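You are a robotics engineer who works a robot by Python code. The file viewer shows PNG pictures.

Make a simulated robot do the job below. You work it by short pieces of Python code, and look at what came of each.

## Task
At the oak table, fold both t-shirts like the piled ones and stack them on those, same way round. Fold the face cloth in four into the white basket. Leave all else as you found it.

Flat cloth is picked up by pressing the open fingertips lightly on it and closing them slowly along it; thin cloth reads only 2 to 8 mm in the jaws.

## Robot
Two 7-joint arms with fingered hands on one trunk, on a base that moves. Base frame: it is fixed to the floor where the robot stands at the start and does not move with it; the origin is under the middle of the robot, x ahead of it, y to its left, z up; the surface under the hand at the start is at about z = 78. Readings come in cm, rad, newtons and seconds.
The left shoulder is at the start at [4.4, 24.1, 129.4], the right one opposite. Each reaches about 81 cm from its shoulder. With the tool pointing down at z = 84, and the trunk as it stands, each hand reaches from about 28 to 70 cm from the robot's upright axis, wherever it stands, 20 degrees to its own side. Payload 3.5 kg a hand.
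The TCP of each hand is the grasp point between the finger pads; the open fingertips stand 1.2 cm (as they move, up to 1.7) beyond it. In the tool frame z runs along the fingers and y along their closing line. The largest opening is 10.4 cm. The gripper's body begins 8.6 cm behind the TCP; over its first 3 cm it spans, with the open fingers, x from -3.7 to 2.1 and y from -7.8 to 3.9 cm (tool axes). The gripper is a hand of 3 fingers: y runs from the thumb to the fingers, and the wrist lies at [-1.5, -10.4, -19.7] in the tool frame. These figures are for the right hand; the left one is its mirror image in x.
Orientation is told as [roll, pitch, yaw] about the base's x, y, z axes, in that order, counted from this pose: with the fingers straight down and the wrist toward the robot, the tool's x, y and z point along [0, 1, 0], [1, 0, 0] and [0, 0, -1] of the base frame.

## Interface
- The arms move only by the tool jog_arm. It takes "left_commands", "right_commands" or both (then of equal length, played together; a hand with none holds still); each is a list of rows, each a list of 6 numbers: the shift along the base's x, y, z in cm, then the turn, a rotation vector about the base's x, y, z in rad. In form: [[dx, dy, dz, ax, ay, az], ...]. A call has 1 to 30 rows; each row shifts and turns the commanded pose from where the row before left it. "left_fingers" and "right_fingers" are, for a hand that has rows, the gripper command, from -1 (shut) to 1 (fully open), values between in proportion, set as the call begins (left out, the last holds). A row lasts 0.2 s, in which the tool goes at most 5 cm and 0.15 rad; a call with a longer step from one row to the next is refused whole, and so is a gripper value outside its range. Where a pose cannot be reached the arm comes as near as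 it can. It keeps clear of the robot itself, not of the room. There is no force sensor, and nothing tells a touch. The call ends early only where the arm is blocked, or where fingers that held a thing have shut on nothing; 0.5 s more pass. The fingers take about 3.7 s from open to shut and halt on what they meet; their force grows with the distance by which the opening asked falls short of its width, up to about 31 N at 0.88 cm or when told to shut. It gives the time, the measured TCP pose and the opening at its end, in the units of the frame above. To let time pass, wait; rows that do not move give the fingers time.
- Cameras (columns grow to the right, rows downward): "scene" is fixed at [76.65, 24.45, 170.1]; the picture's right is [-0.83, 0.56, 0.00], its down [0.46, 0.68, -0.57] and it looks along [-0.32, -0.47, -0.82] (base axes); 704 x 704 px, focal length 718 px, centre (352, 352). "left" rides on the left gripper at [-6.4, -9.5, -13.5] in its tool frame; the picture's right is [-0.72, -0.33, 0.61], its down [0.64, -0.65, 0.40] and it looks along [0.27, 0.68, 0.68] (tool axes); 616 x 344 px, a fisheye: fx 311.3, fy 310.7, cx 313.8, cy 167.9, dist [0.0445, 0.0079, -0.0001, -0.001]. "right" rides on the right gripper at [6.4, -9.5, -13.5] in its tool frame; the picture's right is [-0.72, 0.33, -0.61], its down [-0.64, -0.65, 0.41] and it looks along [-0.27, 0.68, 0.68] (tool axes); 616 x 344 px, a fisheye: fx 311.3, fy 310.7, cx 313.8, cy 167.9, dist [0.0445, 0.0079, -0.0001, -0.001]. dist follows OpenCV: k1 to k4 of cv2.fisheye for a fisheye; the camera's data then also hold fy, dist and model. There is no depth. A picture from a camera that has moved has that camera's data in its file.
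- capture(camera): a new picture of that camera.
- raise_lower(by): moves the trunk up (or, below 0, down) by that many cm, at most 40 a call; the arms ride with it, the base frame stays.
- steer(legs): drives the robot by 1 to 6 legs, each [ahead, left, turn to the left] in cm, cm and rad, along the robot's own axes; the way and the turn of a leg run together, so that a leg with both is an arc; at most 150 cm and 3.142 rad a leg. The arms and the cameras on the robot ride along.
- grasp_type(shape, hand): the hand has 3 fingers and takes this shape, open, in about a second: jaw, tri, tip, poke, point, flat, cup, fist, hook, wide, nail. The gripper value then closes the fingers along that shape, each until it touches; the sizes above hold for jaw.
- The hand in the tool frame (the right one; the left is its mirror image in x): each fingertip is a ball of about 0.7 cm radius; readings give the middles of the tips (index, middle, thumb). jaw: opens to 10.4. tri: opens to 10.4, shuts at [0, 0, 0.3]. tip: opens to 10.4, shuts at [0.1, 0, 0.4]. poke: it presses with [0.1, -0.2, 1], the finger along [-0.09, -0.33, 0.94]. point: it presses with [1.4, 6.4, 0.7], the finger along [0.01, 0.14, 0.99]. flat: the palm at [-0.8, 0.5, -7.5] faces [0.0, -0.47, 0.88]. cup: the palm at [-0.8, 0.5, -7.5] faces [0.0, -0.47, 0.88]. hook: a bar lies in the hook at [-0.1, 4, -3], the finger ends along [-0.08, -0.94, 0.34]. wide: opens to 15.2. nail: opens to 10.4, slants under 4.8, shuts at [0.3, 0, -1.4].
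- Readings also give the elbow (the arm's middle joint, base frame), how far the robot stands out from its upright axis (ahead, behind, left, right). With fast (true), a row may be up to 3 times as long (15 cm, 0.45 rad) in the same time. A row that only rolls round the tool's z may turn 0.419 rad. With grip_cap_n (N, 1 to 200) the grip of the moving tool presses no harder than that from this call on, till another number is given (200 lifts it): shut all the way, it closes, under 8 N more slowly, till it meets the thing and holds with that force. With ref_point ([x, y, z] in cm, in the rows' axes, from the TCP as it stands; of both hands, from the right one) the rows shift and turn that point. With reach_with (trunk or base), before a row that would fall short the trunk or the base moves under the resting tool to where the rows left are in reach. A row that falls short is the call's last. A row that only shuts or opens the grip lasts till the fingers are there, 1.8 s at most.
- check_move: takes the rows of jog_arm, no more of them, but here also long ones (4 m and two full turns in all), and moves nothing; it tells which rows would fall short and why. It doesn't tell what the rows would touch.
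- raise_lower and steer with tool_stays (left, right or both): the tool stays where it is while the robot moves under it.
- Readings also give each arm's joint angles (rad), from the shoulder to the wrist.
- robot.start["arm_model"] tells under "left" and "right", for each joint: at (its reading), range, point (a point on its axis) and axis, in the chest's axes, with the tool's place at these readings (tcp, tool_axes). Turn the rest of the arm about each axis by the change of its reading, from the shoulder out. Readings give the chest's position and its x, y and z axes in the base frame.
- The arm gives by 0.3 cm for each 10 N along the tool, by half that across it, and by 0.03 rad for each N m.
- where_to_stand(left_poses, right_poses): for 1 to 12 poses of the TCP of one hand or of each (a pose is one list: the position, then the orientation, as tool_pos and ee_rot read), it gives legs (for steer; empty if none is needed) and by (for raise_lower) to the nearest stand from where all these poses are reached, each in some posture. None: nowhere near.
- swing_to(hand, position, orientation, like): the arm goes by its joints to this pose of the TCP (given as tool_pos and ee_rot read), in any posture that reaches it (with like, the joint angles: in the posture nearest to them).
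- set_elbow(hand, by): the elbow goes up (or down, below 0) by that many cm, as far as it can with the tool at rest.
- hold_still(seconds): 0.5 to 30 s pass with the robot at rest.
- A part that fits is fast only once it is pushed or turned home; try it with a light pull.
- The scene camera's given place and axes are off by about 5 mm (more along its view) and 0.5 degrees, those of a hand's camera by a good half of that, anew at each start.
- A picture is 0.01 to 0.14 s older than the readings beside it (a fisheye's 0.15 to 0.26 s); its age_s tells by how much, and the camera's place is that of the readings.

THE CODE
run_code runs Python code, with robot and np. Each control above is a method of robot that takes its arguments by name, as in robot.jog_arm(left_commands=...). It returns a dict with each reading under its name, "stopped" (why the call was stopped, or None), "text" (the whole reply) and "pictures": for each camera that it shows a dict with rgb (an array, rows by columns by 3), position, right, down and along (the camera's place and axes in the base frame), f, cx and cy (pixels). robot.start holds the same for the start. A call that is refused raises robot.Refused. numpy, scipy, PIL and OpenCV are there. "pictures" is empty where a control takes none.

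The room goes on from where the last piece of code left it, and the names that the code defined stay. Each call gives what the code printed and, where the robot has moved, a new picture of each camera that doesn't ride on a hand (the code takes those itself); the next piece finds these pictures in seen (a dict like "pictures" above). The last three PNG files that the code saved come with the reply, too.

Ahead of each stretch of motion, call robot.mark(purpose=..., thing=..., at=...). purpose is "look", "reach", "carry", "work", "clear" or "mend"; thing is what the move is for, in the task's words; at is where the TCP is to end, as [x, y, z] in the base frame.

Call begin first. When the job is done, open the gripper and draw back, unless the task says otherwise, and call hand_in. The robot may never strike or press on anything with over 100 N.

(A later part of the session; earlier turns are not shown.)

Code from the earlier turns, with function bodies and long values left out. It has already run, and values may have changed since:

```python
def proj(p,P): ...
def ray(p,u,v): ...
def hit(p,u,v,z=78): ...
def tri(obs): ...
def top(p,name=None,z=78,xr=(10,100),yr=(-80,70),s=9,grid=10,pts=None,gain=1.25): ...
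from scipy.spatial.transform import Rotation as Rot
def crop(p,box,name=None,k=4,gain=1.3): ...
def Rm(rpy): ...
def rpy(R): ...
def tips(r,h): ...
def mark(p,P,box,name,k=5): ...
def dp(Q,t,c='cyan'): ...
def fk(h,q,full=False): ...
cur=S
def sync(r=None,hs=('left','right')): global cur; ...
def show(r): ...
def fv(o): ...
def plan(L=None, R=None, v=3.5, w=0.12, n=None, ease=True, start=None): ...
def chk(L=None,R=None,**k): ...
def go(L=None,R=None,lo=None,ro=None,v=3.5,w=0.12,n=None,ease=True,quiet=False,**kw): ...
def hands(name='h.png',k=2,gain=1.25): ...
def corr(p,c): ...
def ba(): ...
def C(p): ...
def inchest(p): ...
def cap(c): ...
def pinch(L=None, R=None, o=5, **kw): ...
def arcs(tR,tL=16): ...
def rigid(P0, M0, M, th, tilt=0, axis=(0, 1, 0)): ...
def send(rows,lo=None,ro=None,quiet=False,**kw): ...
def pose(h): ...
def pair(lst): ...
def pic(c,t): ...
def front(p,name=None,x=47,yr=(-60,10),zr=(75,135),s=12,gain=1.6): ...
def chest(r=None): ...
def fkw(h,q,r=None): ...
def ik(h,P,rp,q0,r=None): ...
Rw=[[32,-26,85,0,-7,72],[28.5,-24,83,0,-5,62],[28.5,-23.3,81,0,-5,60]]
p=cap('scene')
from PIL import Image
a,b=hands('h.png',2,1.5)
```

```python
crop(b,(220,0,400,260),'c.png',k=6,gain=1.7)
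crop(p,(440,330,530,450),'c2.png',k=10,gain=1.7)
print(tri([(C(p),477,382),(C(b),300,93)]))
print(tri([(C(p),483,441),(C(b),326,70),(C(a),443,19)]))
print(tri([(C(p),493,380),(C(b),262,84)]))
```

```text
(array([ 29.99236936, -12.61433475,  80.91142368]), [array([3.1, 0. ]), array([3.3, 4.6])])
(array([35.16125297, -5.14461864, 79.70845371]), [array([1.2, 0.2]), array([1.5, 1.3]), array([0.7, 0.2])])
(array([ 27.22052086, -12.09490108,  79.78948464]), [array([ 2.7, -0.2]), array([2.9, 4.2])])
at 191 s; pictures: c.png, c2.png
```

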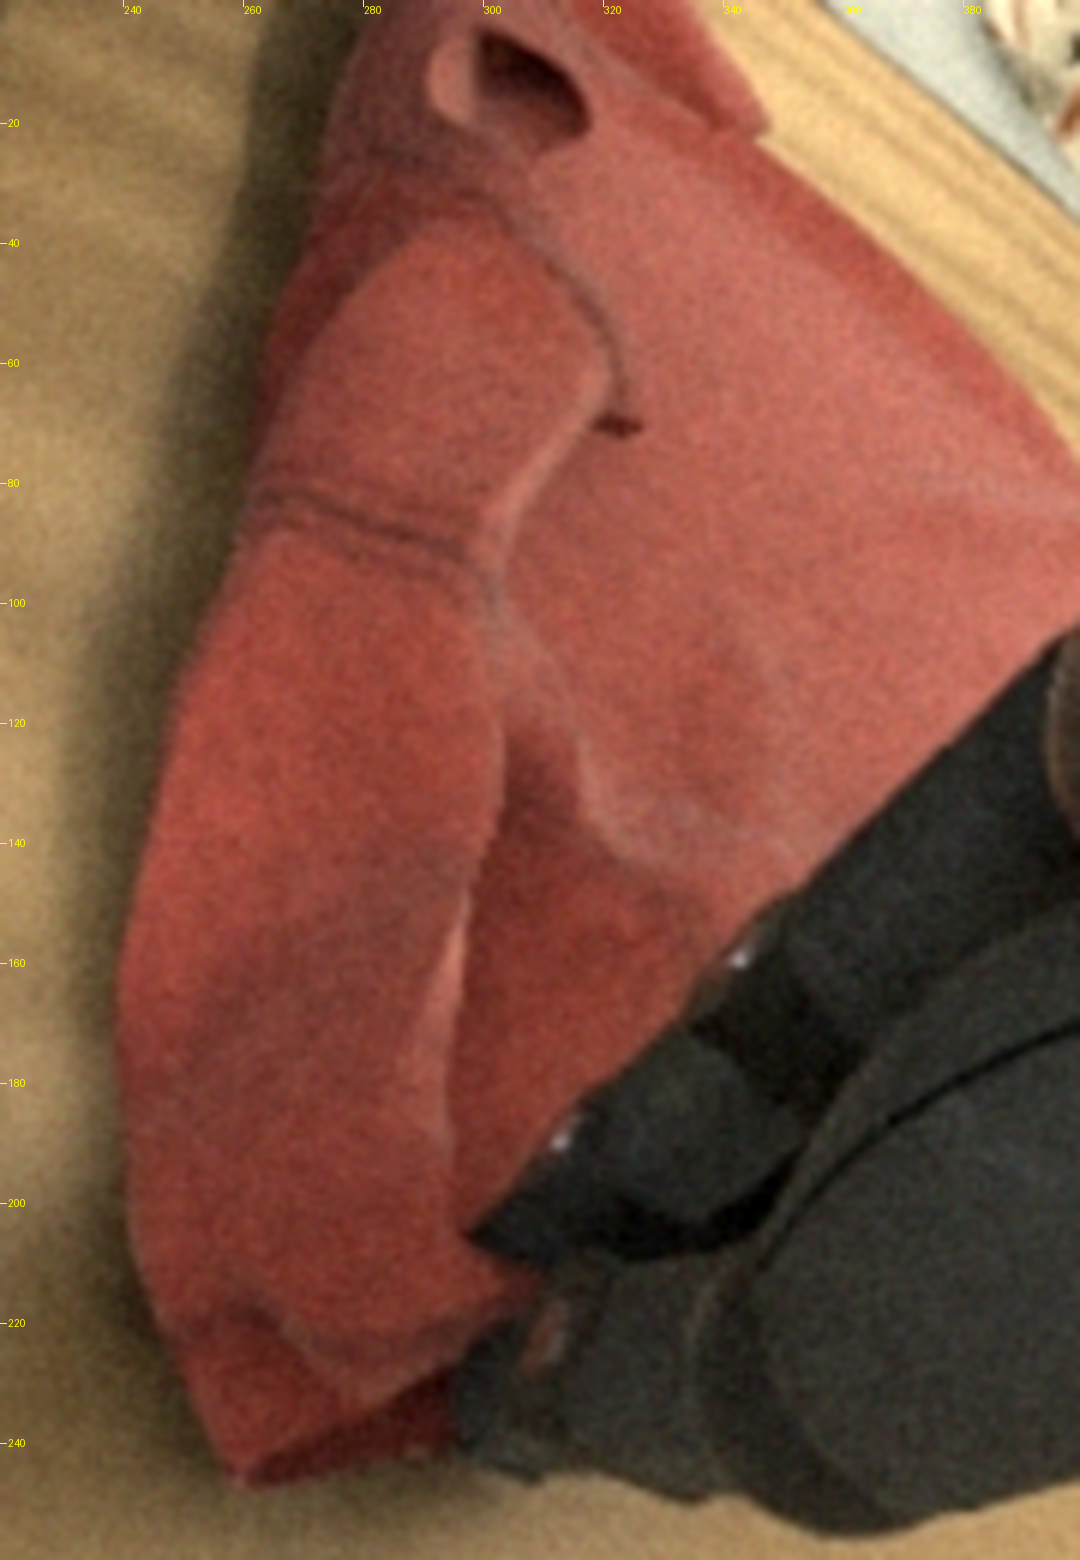

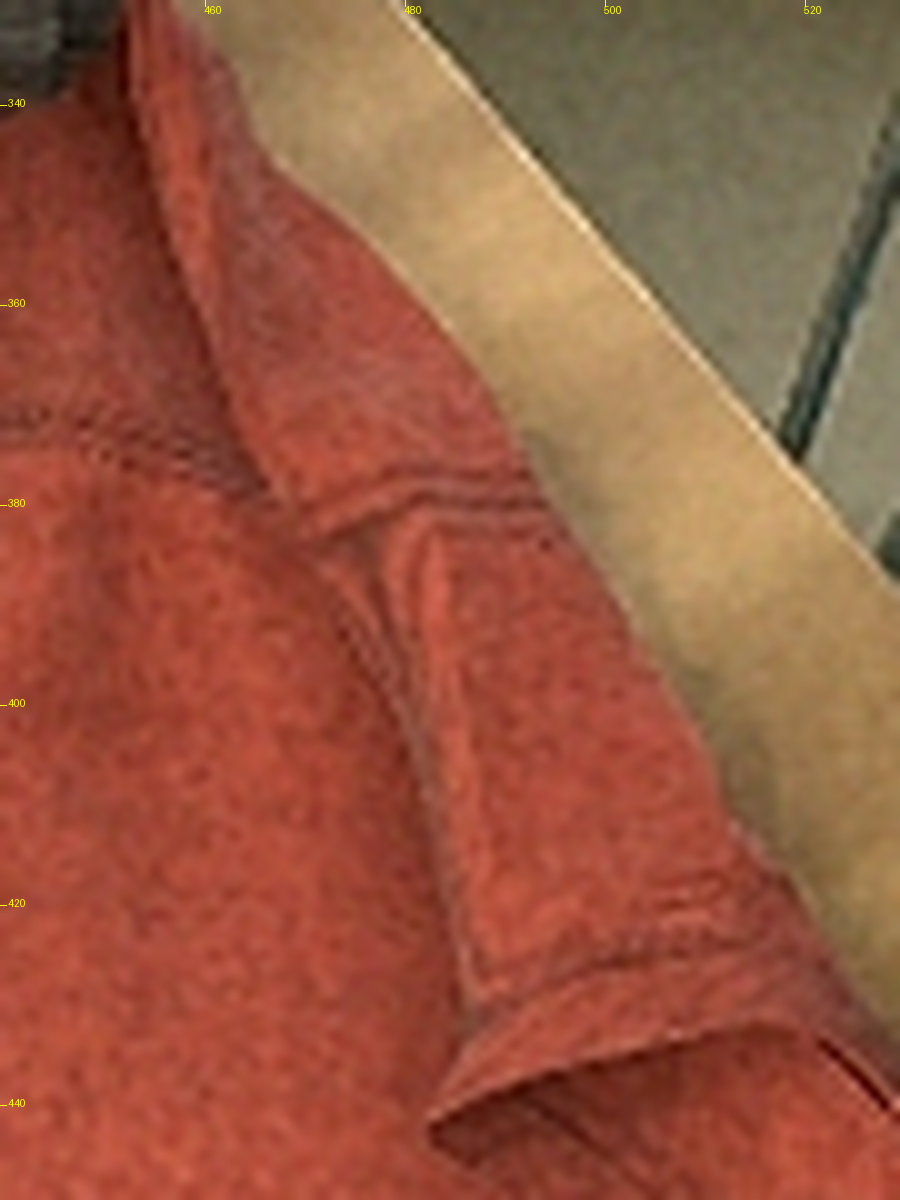

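```python
PL=[63.0,0.9,79.15,0,0,-15]; PR=[54.5,-20.65,79.15,0,0,74]; M0=np.array([62.5,-11.3,79.15])
Ld,Rd=pair([([64,-10.2,82],2,0),([69,-5.5,82.5],10,0),([73.3,-0.8,80.5],17.5,0)])
print(np.round(Ld,1),np.round(Rd,1))
La=[[30.8,13,80.6,0,-5,-25],[31,13,86,0,-5,-25],[62,1.5,86,0,0,-15],[65.3,0.3,79.15,0,0,-15],PL]
Ra=[[28.5,-23.5,80.2,0,-5,60],[28.5,-25,86,0,-5,60],[51,-23,86,0,0,74],[53.85,-22.95,79.15,0,0,74],PR]
chk(La+Ld,Ra+Rd)
print(cur['text'])
```

```text
[[ 64.1   2.   82.    0.    0.  -13. ]
 [ 67.4   6.6  82.5   0.    0.   -5. ]
 [ 70.1  11.   80.5   0.    0.    2.5]] [[ 56.3 -19.8  82.    0.    0.   76. ]
 [ 62.7 -16.1  82.5   0.    0.   84. ]
 [ 68.5 -12.1  80.5   0.    0.   91.5]]
22 rows: left hand would fall short: row 21, 22 (row 21: the arm is stretched; short by 1.2 cm and 0.017 rad; the last pose is in reach with the trunk moved by -10.0 cm; with reach_with the robot looks for a place from which the rows are in reach)
right hand would fall short: row 19, 20, 21, 22 (row 19: the arm is stretched; short by 2.3 cm and 0.035 rad; the last pose is in reach with the trunk moved by -25.0 cm; with reach_with the robot looks for a place from which the rows are in reach)
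time_s: 190.9
left_tool_pos: [33.33, 12.16, 81.94]
left_ee_rot: [0.002, -0.002, -0.436]
left_opening: 0.0
left_shape: jaw
left_fingertips: [[-0.58, 0.72, 0.46], [1.09, 0.01, 0.44], [-0.19, -0.77, 0.37]]
left_joint angles: [0.667, 0.911, -1.67, 2.176, -0.108, -1.012, 1.307]
left_elbow: [20.2, 43.5, 112.1]
right_tool_pos: [28.57, -23.22, 80.95]
right_ee_rot: [0.0, -0.087, 1.045]
right_opening: 0.0
right_shape: jaw
right_fingertips: [[0.16, 0.57, 0.51], [-1.16, 0.39, 0.48], [-0.34, -0.3, 0.38]]
right_joint angles: [0.873, 1.192, -1.972, 2.091, -0.309, -0.271, 1.084]
right_elbow: [18.0, -53.7, 119.2]
right joints allow a turn about the tool's z of: [2.269, -4.538]
trunk travel left (down, up): [-39.0, 36.4]
robot x, y, heading: [4.01, -2.82, 0.001]
stands out: [34.0, 24.0, 52.0, 58.0]
chest position: [6.84, -2.66, 129.53]
chest axes: [[0.9977, 0.0029, -0.0671], [-0.0029, 1.0, 0.0], [0.0671, 0.0002, 0.9977]]
at 191 s; pictures: scene
```

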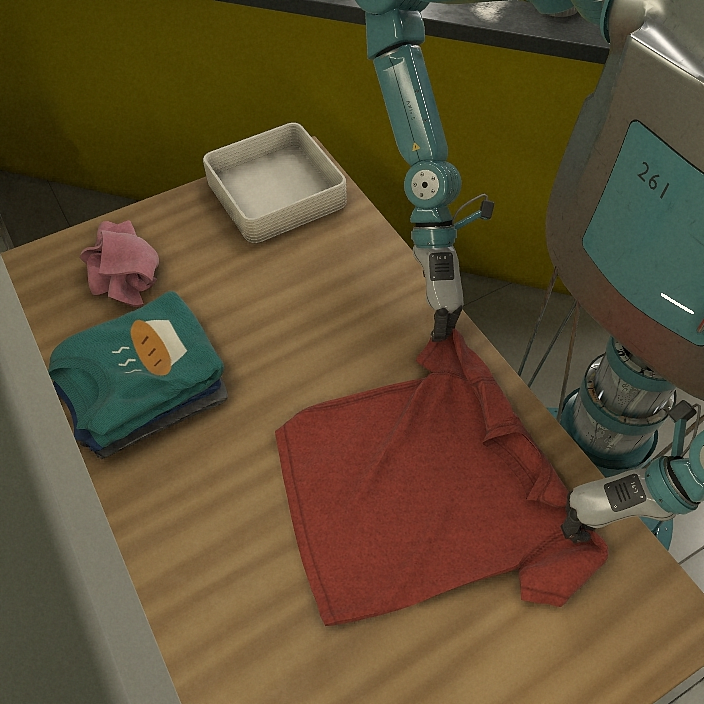

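```python
def T(x,y,z,yaw,ty=0,tx=0):
    Q=Rot.from_euler('x',tx,degrees=True).as_matrix()@Rot.from_euler('y',ty,degrees=True).as_matrix()@Rm(np.radians([0,0,yaw]))
    return [x,y,z]+list(np.degrees(rpy(Q)))
Ld,Rd=pair([([64,-10.2,82],2,0),([68.5,-5.5,82.5],10,0),([72.8,-0.8,80.5],17.5,0)])
Ld=[T(*q[:3],q[5],t) for q,t in zip(Ld,(-3,-10,-15))]; Rd=[T(*q[:3],q[5],t) for q,t in zip(Rd,(-3,-12,-20))]
print(np.round(Ld,1),np.round(Rd,1))
chk(La+Ld,Ra+Rd)
# later steps
chk(La+Ld+[T(68,10,87,0,-10),T(45,2,87,0,0),T(42,2,80,0),T(37,2,85,0),T(31.5,2,80.5,0),T(33,-2,87,-20),T(42,-20,87,-70),T(42,-22,79.2,-70),T(42,-10,92,-70),T(42,4,82,-70,0,-20)],None)
```

```text
[[ 64.1   2.   82.    0.7  -2.9 -13. ]
 [ 66.9   6.6  82.5   0.9 -10.   -5.1]
 [ 69.6  11.   80.5  -0.7 -15.    2.6]] [[ 56.3 -19.8  82.   -2.9  -0.7  76. ]
 [ 62.2 -16.1  82.5 -11.9  -1.2  84.1]
 [ 68.  -12.1  80.5 -20.    0.5  91.4]]
22 rows: right hand would fall short: row 20, 21, 22 (row 20: the arm is stretched; short by 0.6 cm and 0.017 rad; the last pose is in reach with the trunk moved by -15.0 cm; with reach_with the robot looks for a place from which the rows are in reach)
58 rows: left hand would fall short: row 19 (row 19: the arm would meet the robot's body; short by 0.6 cm and 0.017 rad; another posture of the arm reaches the last pose; with reach_with the robot looks for a place from which the rows are in reach)
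at 191 s; pictures: scene
```

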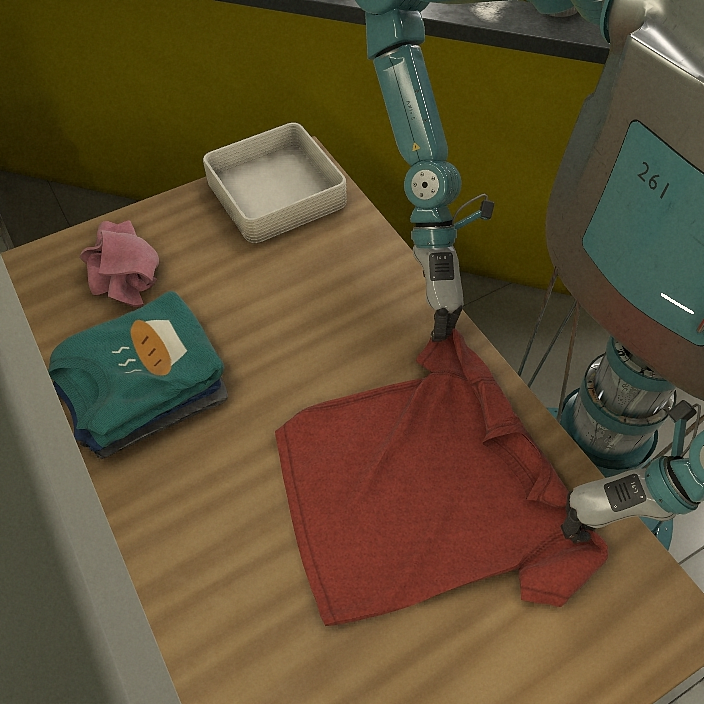

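```python
robot.mark(purpose='clear',thing='red t-shirt',at=[30.5,13.2,84])
go([[31.3,13,80.6,0,-5,-25]],[[28.5,-23.5,80.3,0,-5,60]],n=3,quiet=True)
go([[30.3,13.4,80.7,0,-5,-25],[30,13.6,84.5,0,-5,-25]],[[28,-24.6,80.5,0,-5,60],[27.5,-26,84.5,0,-5,60]],lo=3.2,ro=3.2,n=7)
a,b=hands('h.png',2,1.5)
```

```text
t 193.9 stopped None base [4.01, -2.82, 0.001] chest [6.85, -2.66, 129.49]
  left [29.94, 13.6, 84.42] [  0.1  -5.  -25. ] open 3.36 err [-0.06  0.   -0.08] tips [[-0.62, 2.41, 0.46], [1.03, 2.26, 0.39], [0.04, -2.49, 0.31]] q [ 0.56  1.04 -1.69  2.33 -0.35 -1.03  1.39]
  right [27.61, -25.97, 84.4] [-0.1 -5.  59.8] open 3.26 err [ 0.11  0.03 -0.1 ] tips [[0.61, 2.4, 0.37], [-1.07, 2.31, 0.46], [-0.05, -2.52, 0.3]] q [ 1.    1.35 -2.07  2.2  -0.2  -0.21  0.96]
at 194 s; pictures: scene, h.png
```

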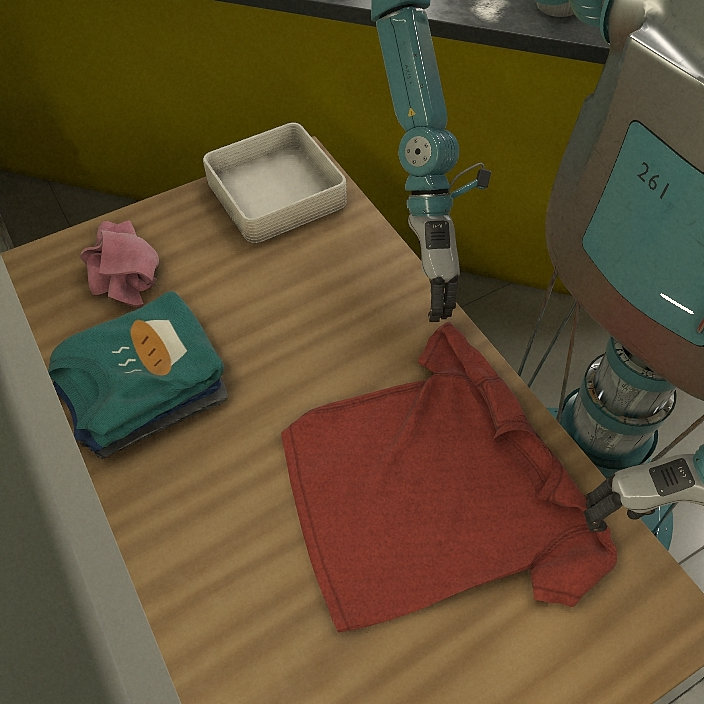

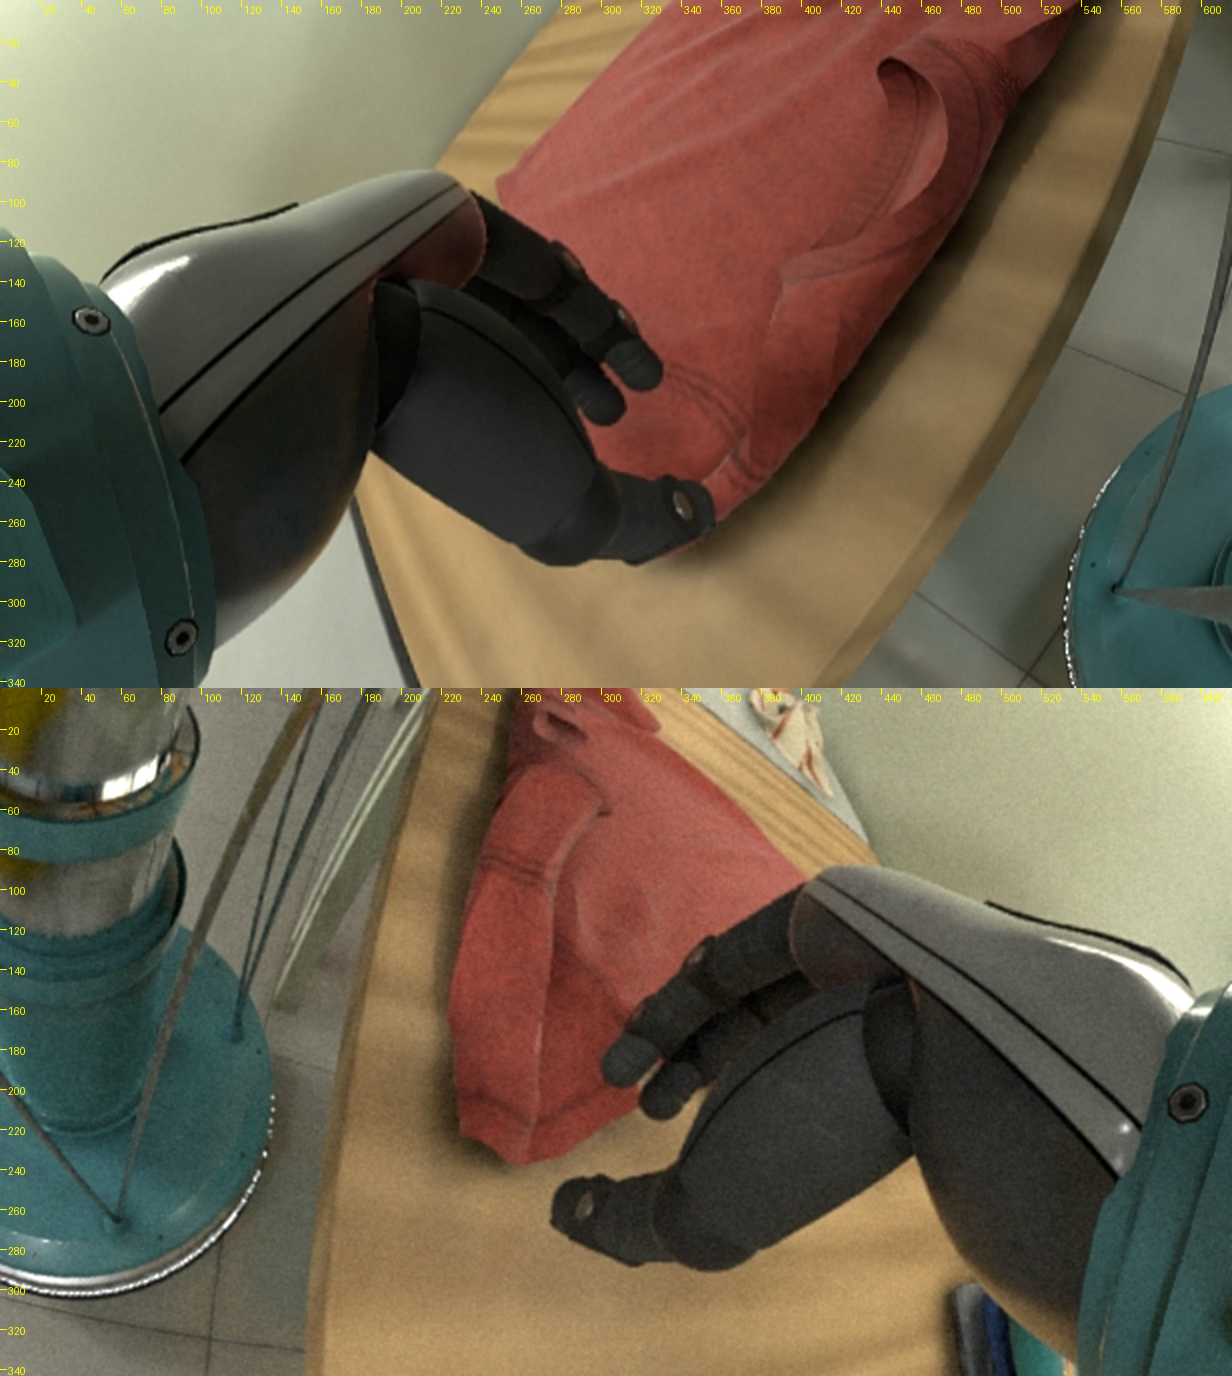

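```python
p=cap('scene'); top(C(p),'t.png',z=78.7,xr=(18,80),yr=(-36,30),s=18,grid=5,gain=1.5)
```

```text
at 194 s; pictures: t.png
```

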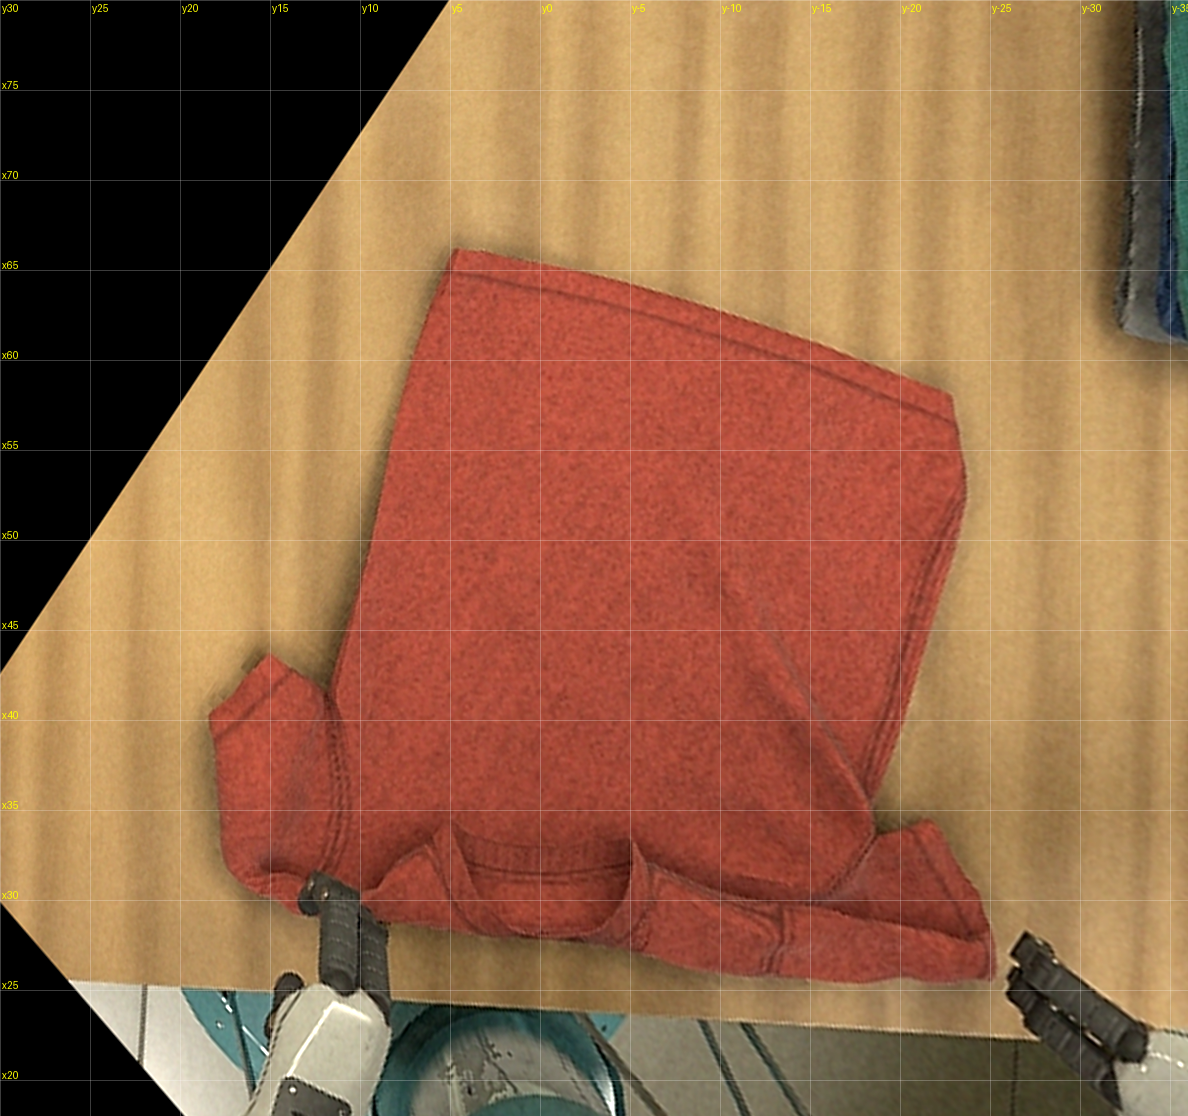

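```python
robot.mark(purpose='reach',thing='red t-shirt',at=[64.4,1.5,79.15])
go([[36,12,91,0,-3,-22],[63.5,1.5,99,0,0,-13]],[[32,-25.5,91,0,-3,63],[52.5,-22.6,99,0,0,76]],lo=5,ro=5,v=4,quiet=True)
r=robot.raise_lower(by=-15); sync(r); show(r); print(r['left_elbow'],r['right_elbow'])
a,b=hands('h.png',2,1.5)
```

```text
t 199.1 stopped None base [4.0, -2.82, 0.001] chest [10.88, -2.64, 114.59]
  left [63.48, 1.52, 84.02] [  0.1   0.2 -13. ] open 4.9 err [0. 0. 0.] tips [[-0.56, 3.21, 0.43], [1.1, 3.26, 0.42], [-0.08, -3.27, 0.31]] q [ 1.01  0.2  -0.87  1.57  0.37 -1.44  0.65]
  right [52.56, -22.59, 84.06] [-0.3  0.2 76. ] open 4.86 err [0. 0. 0.] tips [[0.58, 3.16, 0.37], [-1.01, 3.13, 0.39], [0.06, -3.38, 0.29]] q [ 1.12  0.97 -1.08  1.81  1.6  -1.07 -0.67]
[36.2, 25.4, 95.4] [29.3, -50.1, 103.9]
at 199 s; pictures: scene, h.png
```

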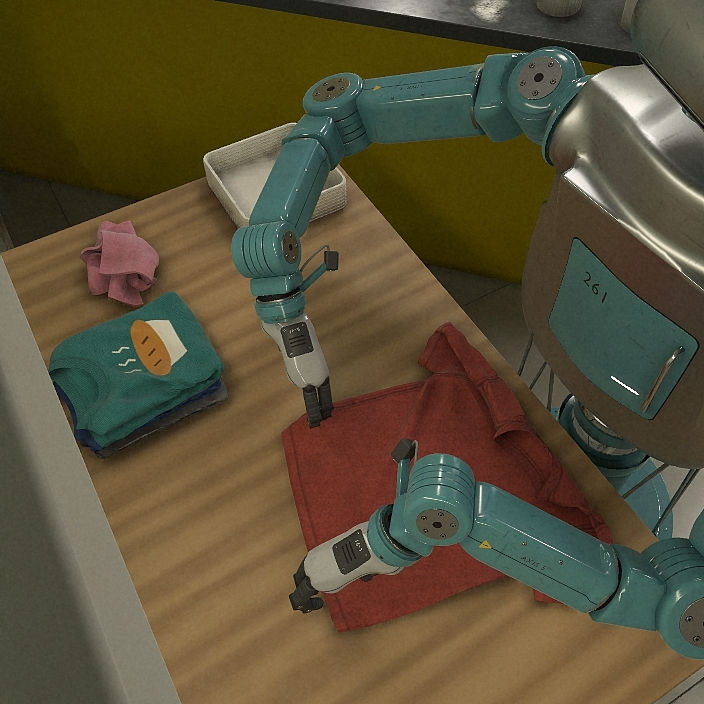

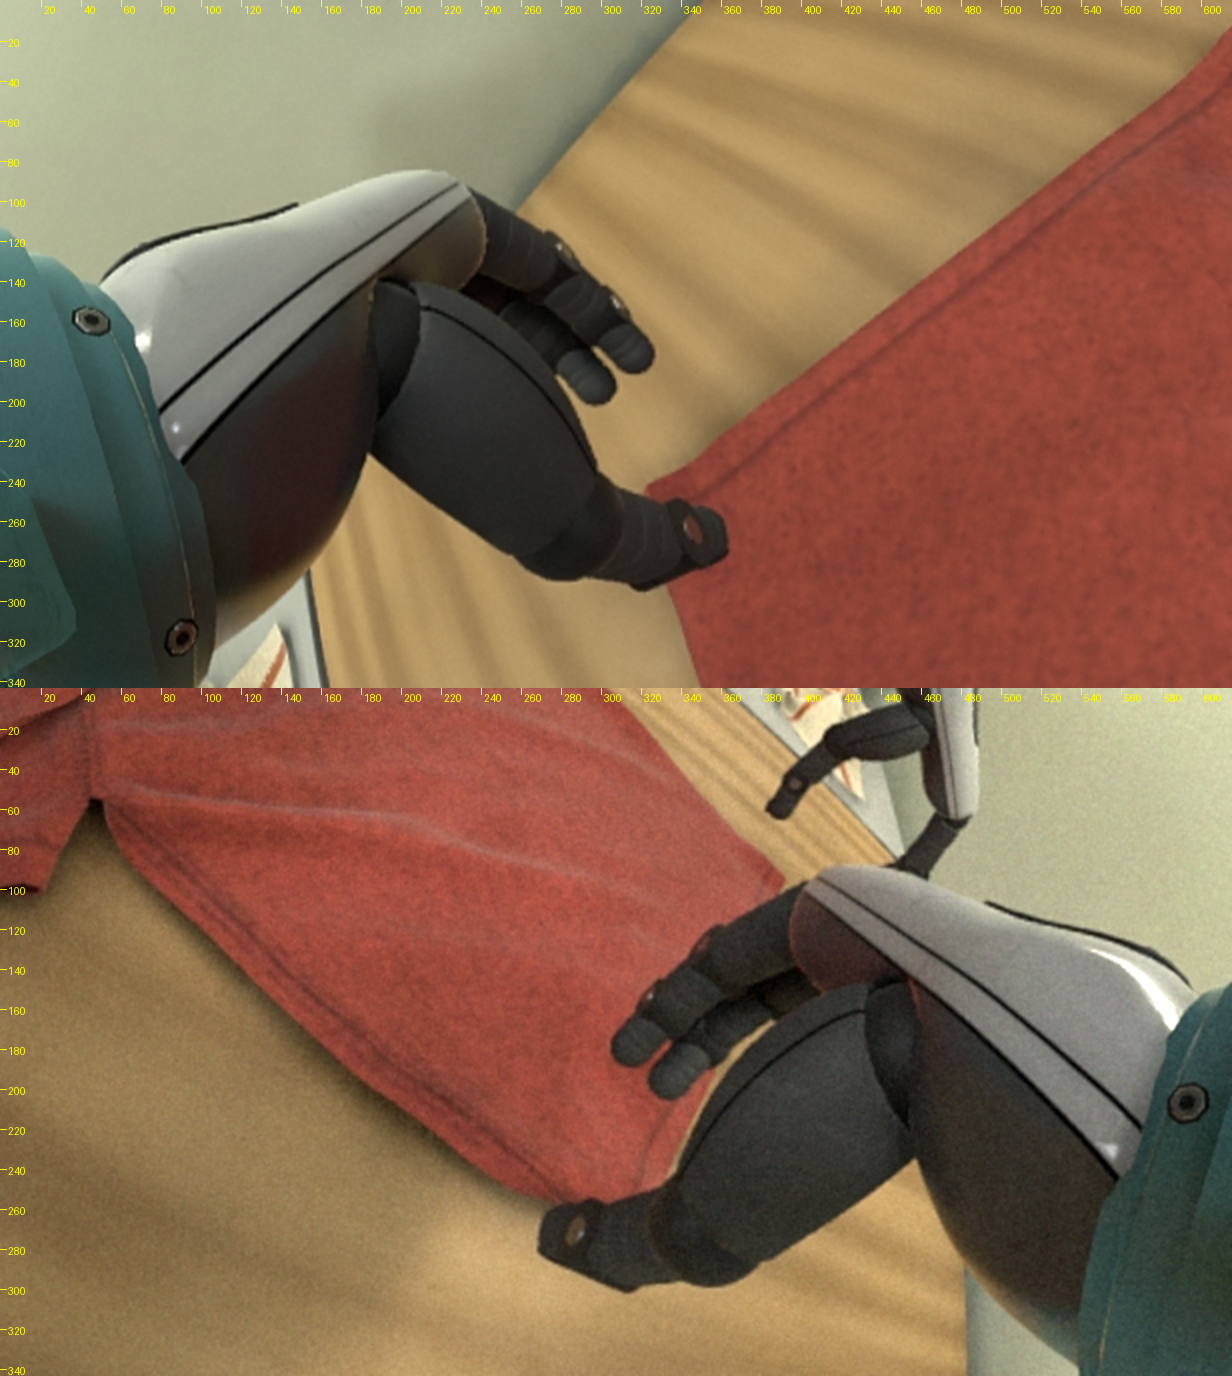

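```python
go([[64.4,1.5,79.15,0,0,-13]],[[53.1,-22.55,79.15,0,0,76]],n=4,quiet=True)
pinch([-2.34,0.54,0],[0.58,2.33,0],quiet=True)
PL=pose('left');PR=pose('right'); M0=np.array([61.7,-10.3,79.15])
Ld,Rd=pair([([63,-9.4,81.7],1.5,0),([68.3,-5,82.3],9,0),([73.3,-0.8,80.3],16.5,0)])
Ld=[T(*q[:3],q[5],t) for q,t in zip(Ld,(-3,-8,-10))]; Rd=[T(*q[:3],q[5],t) for q,t in zip(Rd,(-3,-10,-15))]
print(np.round(Ld,1),np.round(Rd,1))
robot.mark(purpose='work',thing='red t-shirt',at=Ld[-1][:3])
if chk(Ld,Rd,v=2.2): go(Ld,Rd,v=2.2)
print(cur['left_elbow'],cur['right_elbow'])
a,b=hands('h.png',2,1.5)
p=cap('scene'); top(C(p),'t.png',z=78.7,xr=(18,80),yr=(-36,30),s=18,grid=5,gain=1.5)
```

```text
[[ 63.    2.9  81.7   0.6  -2.9 -11.5]
 [ 66.7   7.2  82.3   0.6  -8.   -4. ]
 [ 70.1  11.1  80.3  -0.6 -10.    3.6]] [[ 55.2 -19.5  81.7  -2.9  -0.6  77.5]
 [ 61.9 -16.1  82.3 -10.   -0.9  85.1]
 [ 68.4 -12.6  80.3 -15.    0.6  92.4]]
10 rows: every row is in reach
t 205.4 stopped None base [4.01, -2.82, 0.001] chest [10.94, -2.65, 114.56]
  left [70.2, 11.11, 80.27] [ -0.5 -10.4   3.4] open 0.0 err [ 0.06 -0.02 -0.03] tips [[-0.24, 0.42, 0.43], [1.2, 0.11, 0.52], [0.18, -1.11, 0.37]] q [ 0.92  0.3  -0.8   1.44  0.13 -1.19  0.82]
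  right [68.38, -12.57, 80.24] [-14.9   0.4  92.3] open 0.0 err [-0.05  0.02 -0.06] tips [[0.58, 0.24, 0.41], [-1.09, 0.18, 0.3], [-0.02, -1.03, 0.42]] q [ 1.28  0.34 -1.08  0.94  1.55 -1.08 -1.34]
[34.1, 28.6, 93.8] [39.6, -34.2, 102.0]
at 206 s; pictures: scene, h.png, t.png
```

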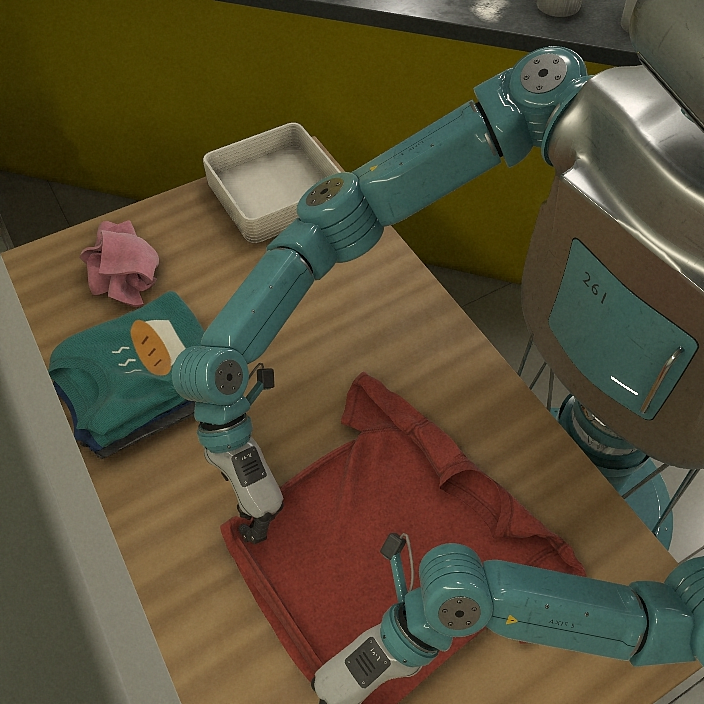

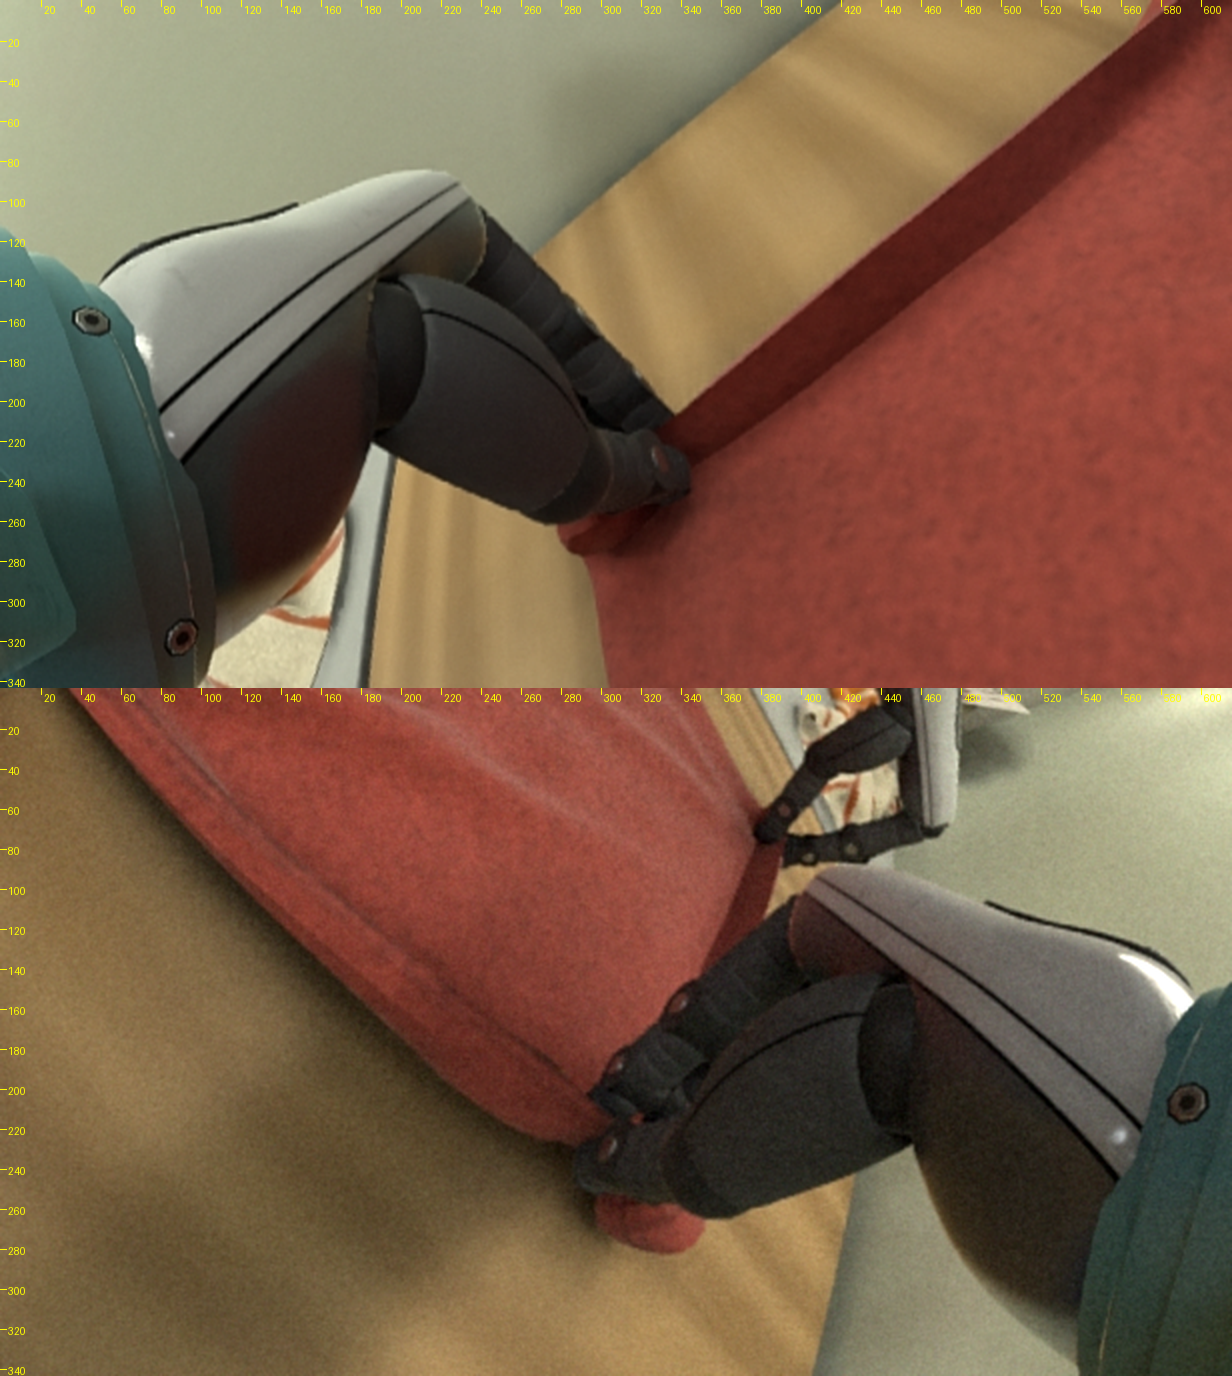

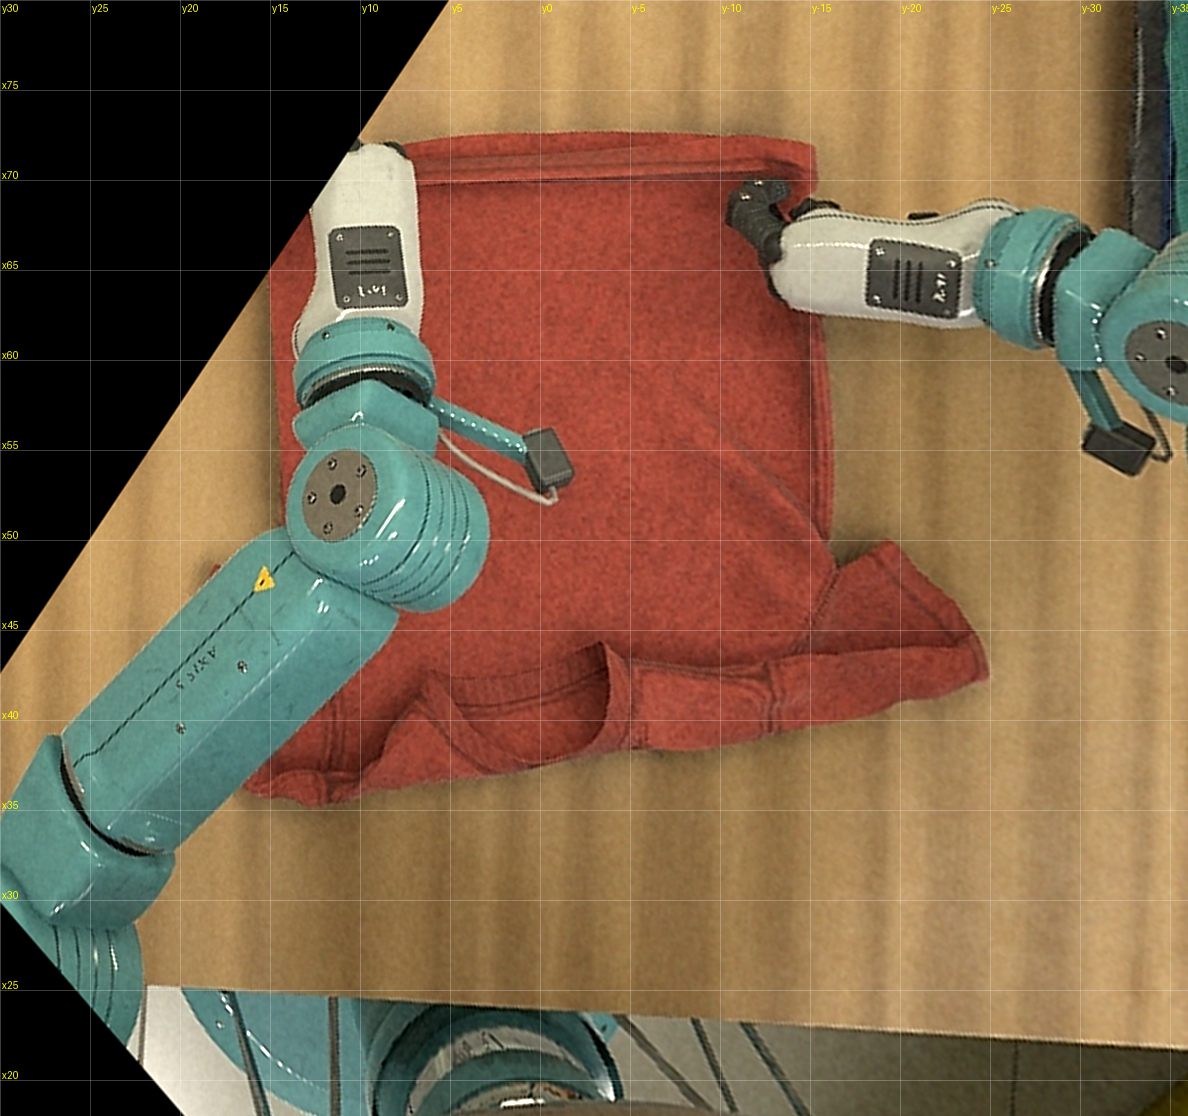

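```python
robot.mark(purpose='clear',thing='red t-shirt',at=[72.8,11.2,84])
go([T(72,11.2,80.2,3,-10),T(73.2,11.2,81,3,-10),T(73,11.2,85,3,-10)],None,lo=3.5,n=8)
print(cur['left_elbow'])
a,b=hands('h.png',2,1.5)
for yw in (-30,-50,-70):
    chk([T(60,5,88,yw*.4,-5),T(44,-5,85,yw,0),T(43,-5,80,yw,0),T(38.5,-5,84.5,yw,0),T(33,-5,80.5,yw,0)],None)
```

```text
t 207.7 stopped None base [4.01, -2.82, 0.001] chest [10.94, -2.64, 114.56]
  left [72.98, 11.15, 84.91] [ -0.6 -10.1   3.1] open 3.55 err [-0.02 -0.05 -0.09] tips [[-0.6, 2.45, 0.46], [1.11, 2.53, 0.37], [-0.01, -2.59, 0.25]] q [ 1.04  0.27 -0.76  1.36  0.21 -1.23  0.74]
  right [68.37, -12.59, 80.23] [-15.    0.5  92.2] open 0.0 err [-0.06 -0.   -0.07] tips [[0.58, 0.24, 0.41], [-1.09, 0.18, 0.3], [-0.02, -1.03, 0.42]] q [ 1.28  0.34 -1.08  0.95  1.55 -1.08 -1.33]
[36.6, 27.5, 96.4]
17 rows: left hand would fall short: row 15, 16, 17 (row 15: the arm would meet the robot's body; short by 2.5 cm and 0.0 rad; the last pose is in reach with the trunk moved by 10.0 cm; with reach_with the robot looks for a place from which the rows are in reach)
17 rows: left hand would fall short: row 15, 16, 17 (row 15: the arm would meet the robot's body; short by 2.1 cm and 0.0 rad; the last pose is in reach with the trunk moved by 10.0 cm; with reach_with the robot looks for a place from which the rows are in reach)
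18 rows: left hand would fall short: row 17, 18 (row 17: the arm would meet the robot's body; short by 2.0 cm and 0.0 rad; the last pose is in reach with the trunk moved by 5.0 cm; with reach_with the robot looks for a place from which the rows are in reach)
at 208 s; pictures: scene, h.png
```

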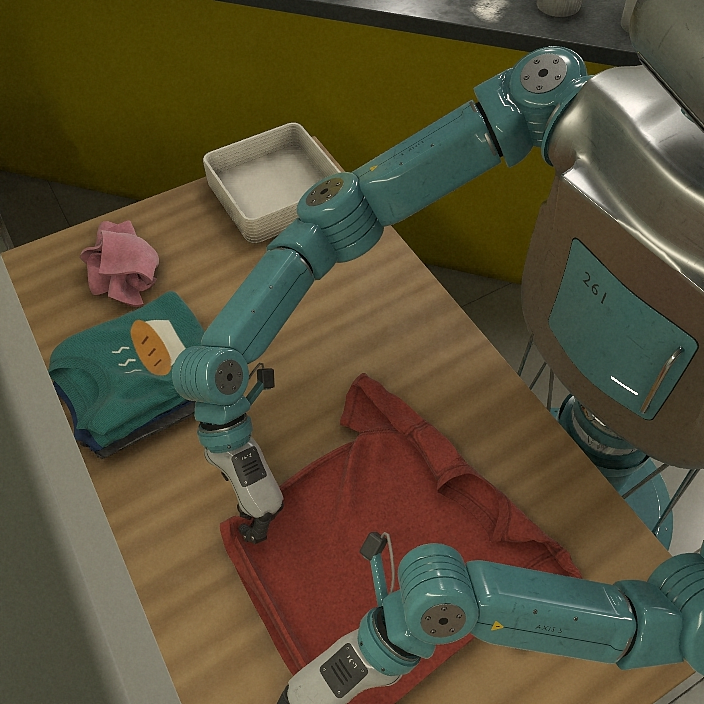

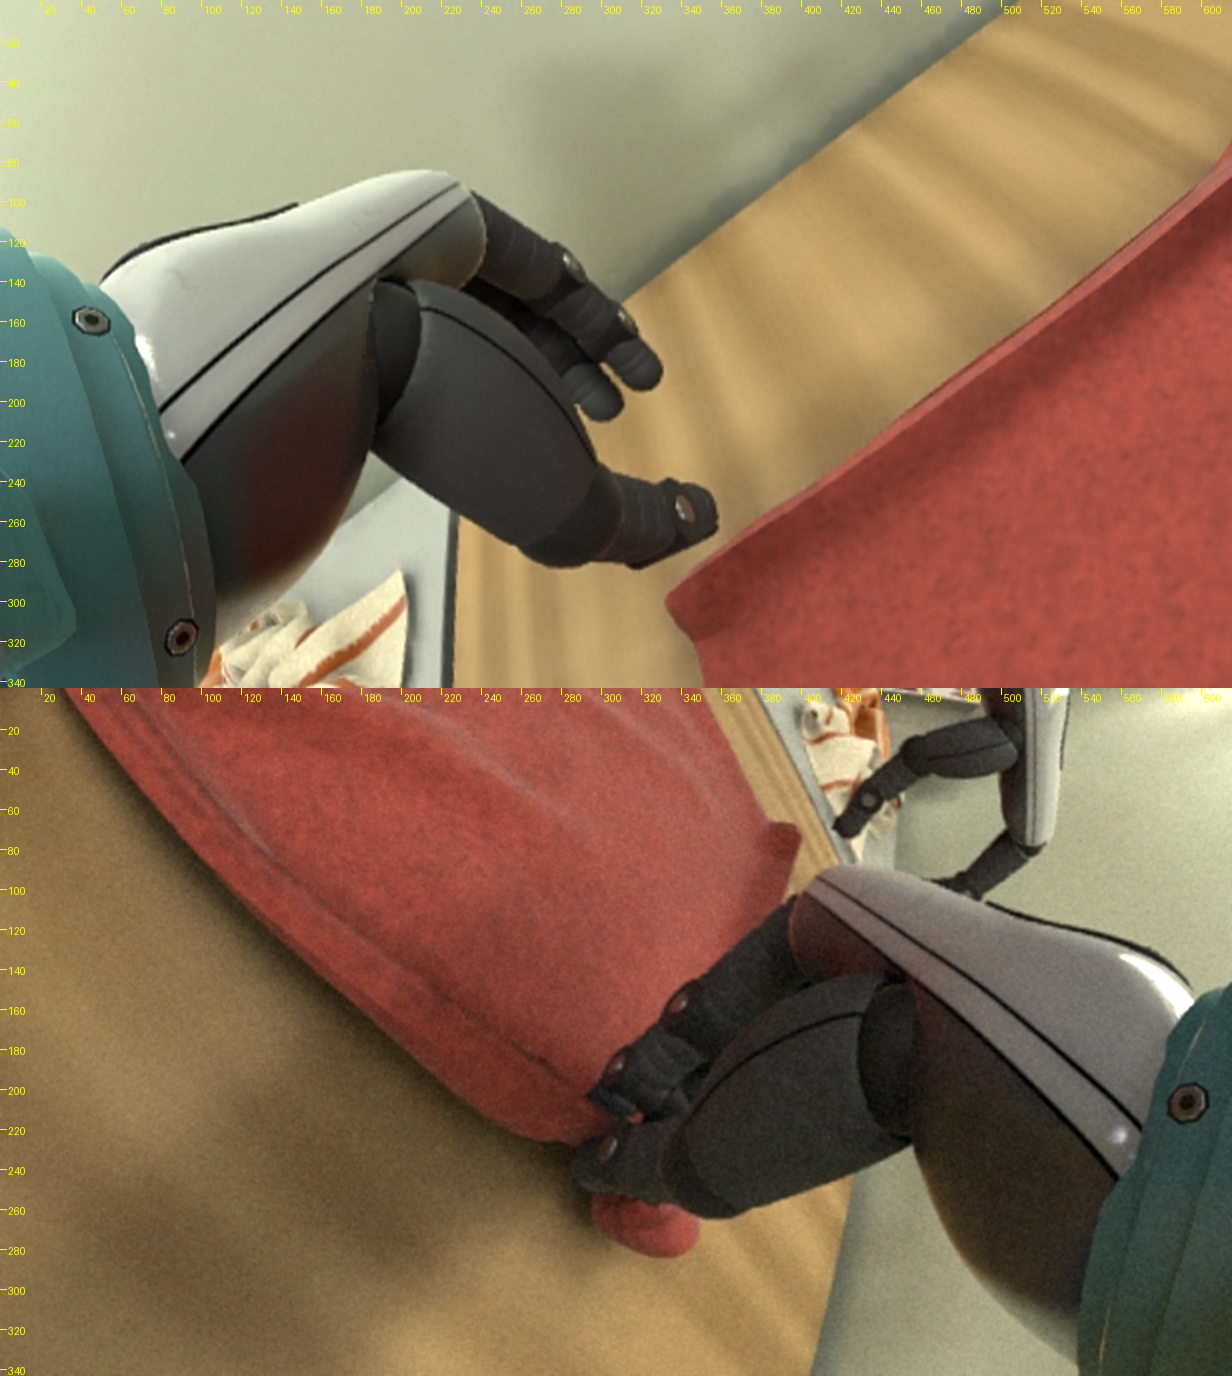

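```python
for yw in (-30,-50,-70):
  for ti in (15,30):
    print(yw,ti,end=' '); chk([T(60,5,88,yw*.4,-5),T(44,-5,85,yw,0),T(43,-5,80,yw,0),T(38.5,-5,84.5,yw,ti*.6),T(32.5,-5,80.5,yw,ti)],None)
p=cap('scene'); crop(p,(330,360,600,600),'c.png',k=5,gain=1.7)
```

```text
-30 15 17 rows: left hand would fall short: row 16, 17 (row 16: the arm would meet the robot's body; short by 3.0 cm and 0.035 rad; the last pose is in reach with the trunk moved by 5.0 cm; with reach_with the robot looks for a place from which the rows are in reach)
-30 30 18 rows: every row is in reach
-50 15 17 rows: left hand would fall short: row 16, 17 (row 16: the arm would meet the robot's body; short by 2.1 cm and 0.035 rad; the last pose is in reach with the trunk moved by 5.0 cm; with reach_with the robot looks for a place from which the rows are in reach)
-50 30 18 rows: every row is in reach
-70 15 18 rows: every row is in reach
-70 30 19 rows: every row is in reach
at 208 s; pictures: scene, c.png
```

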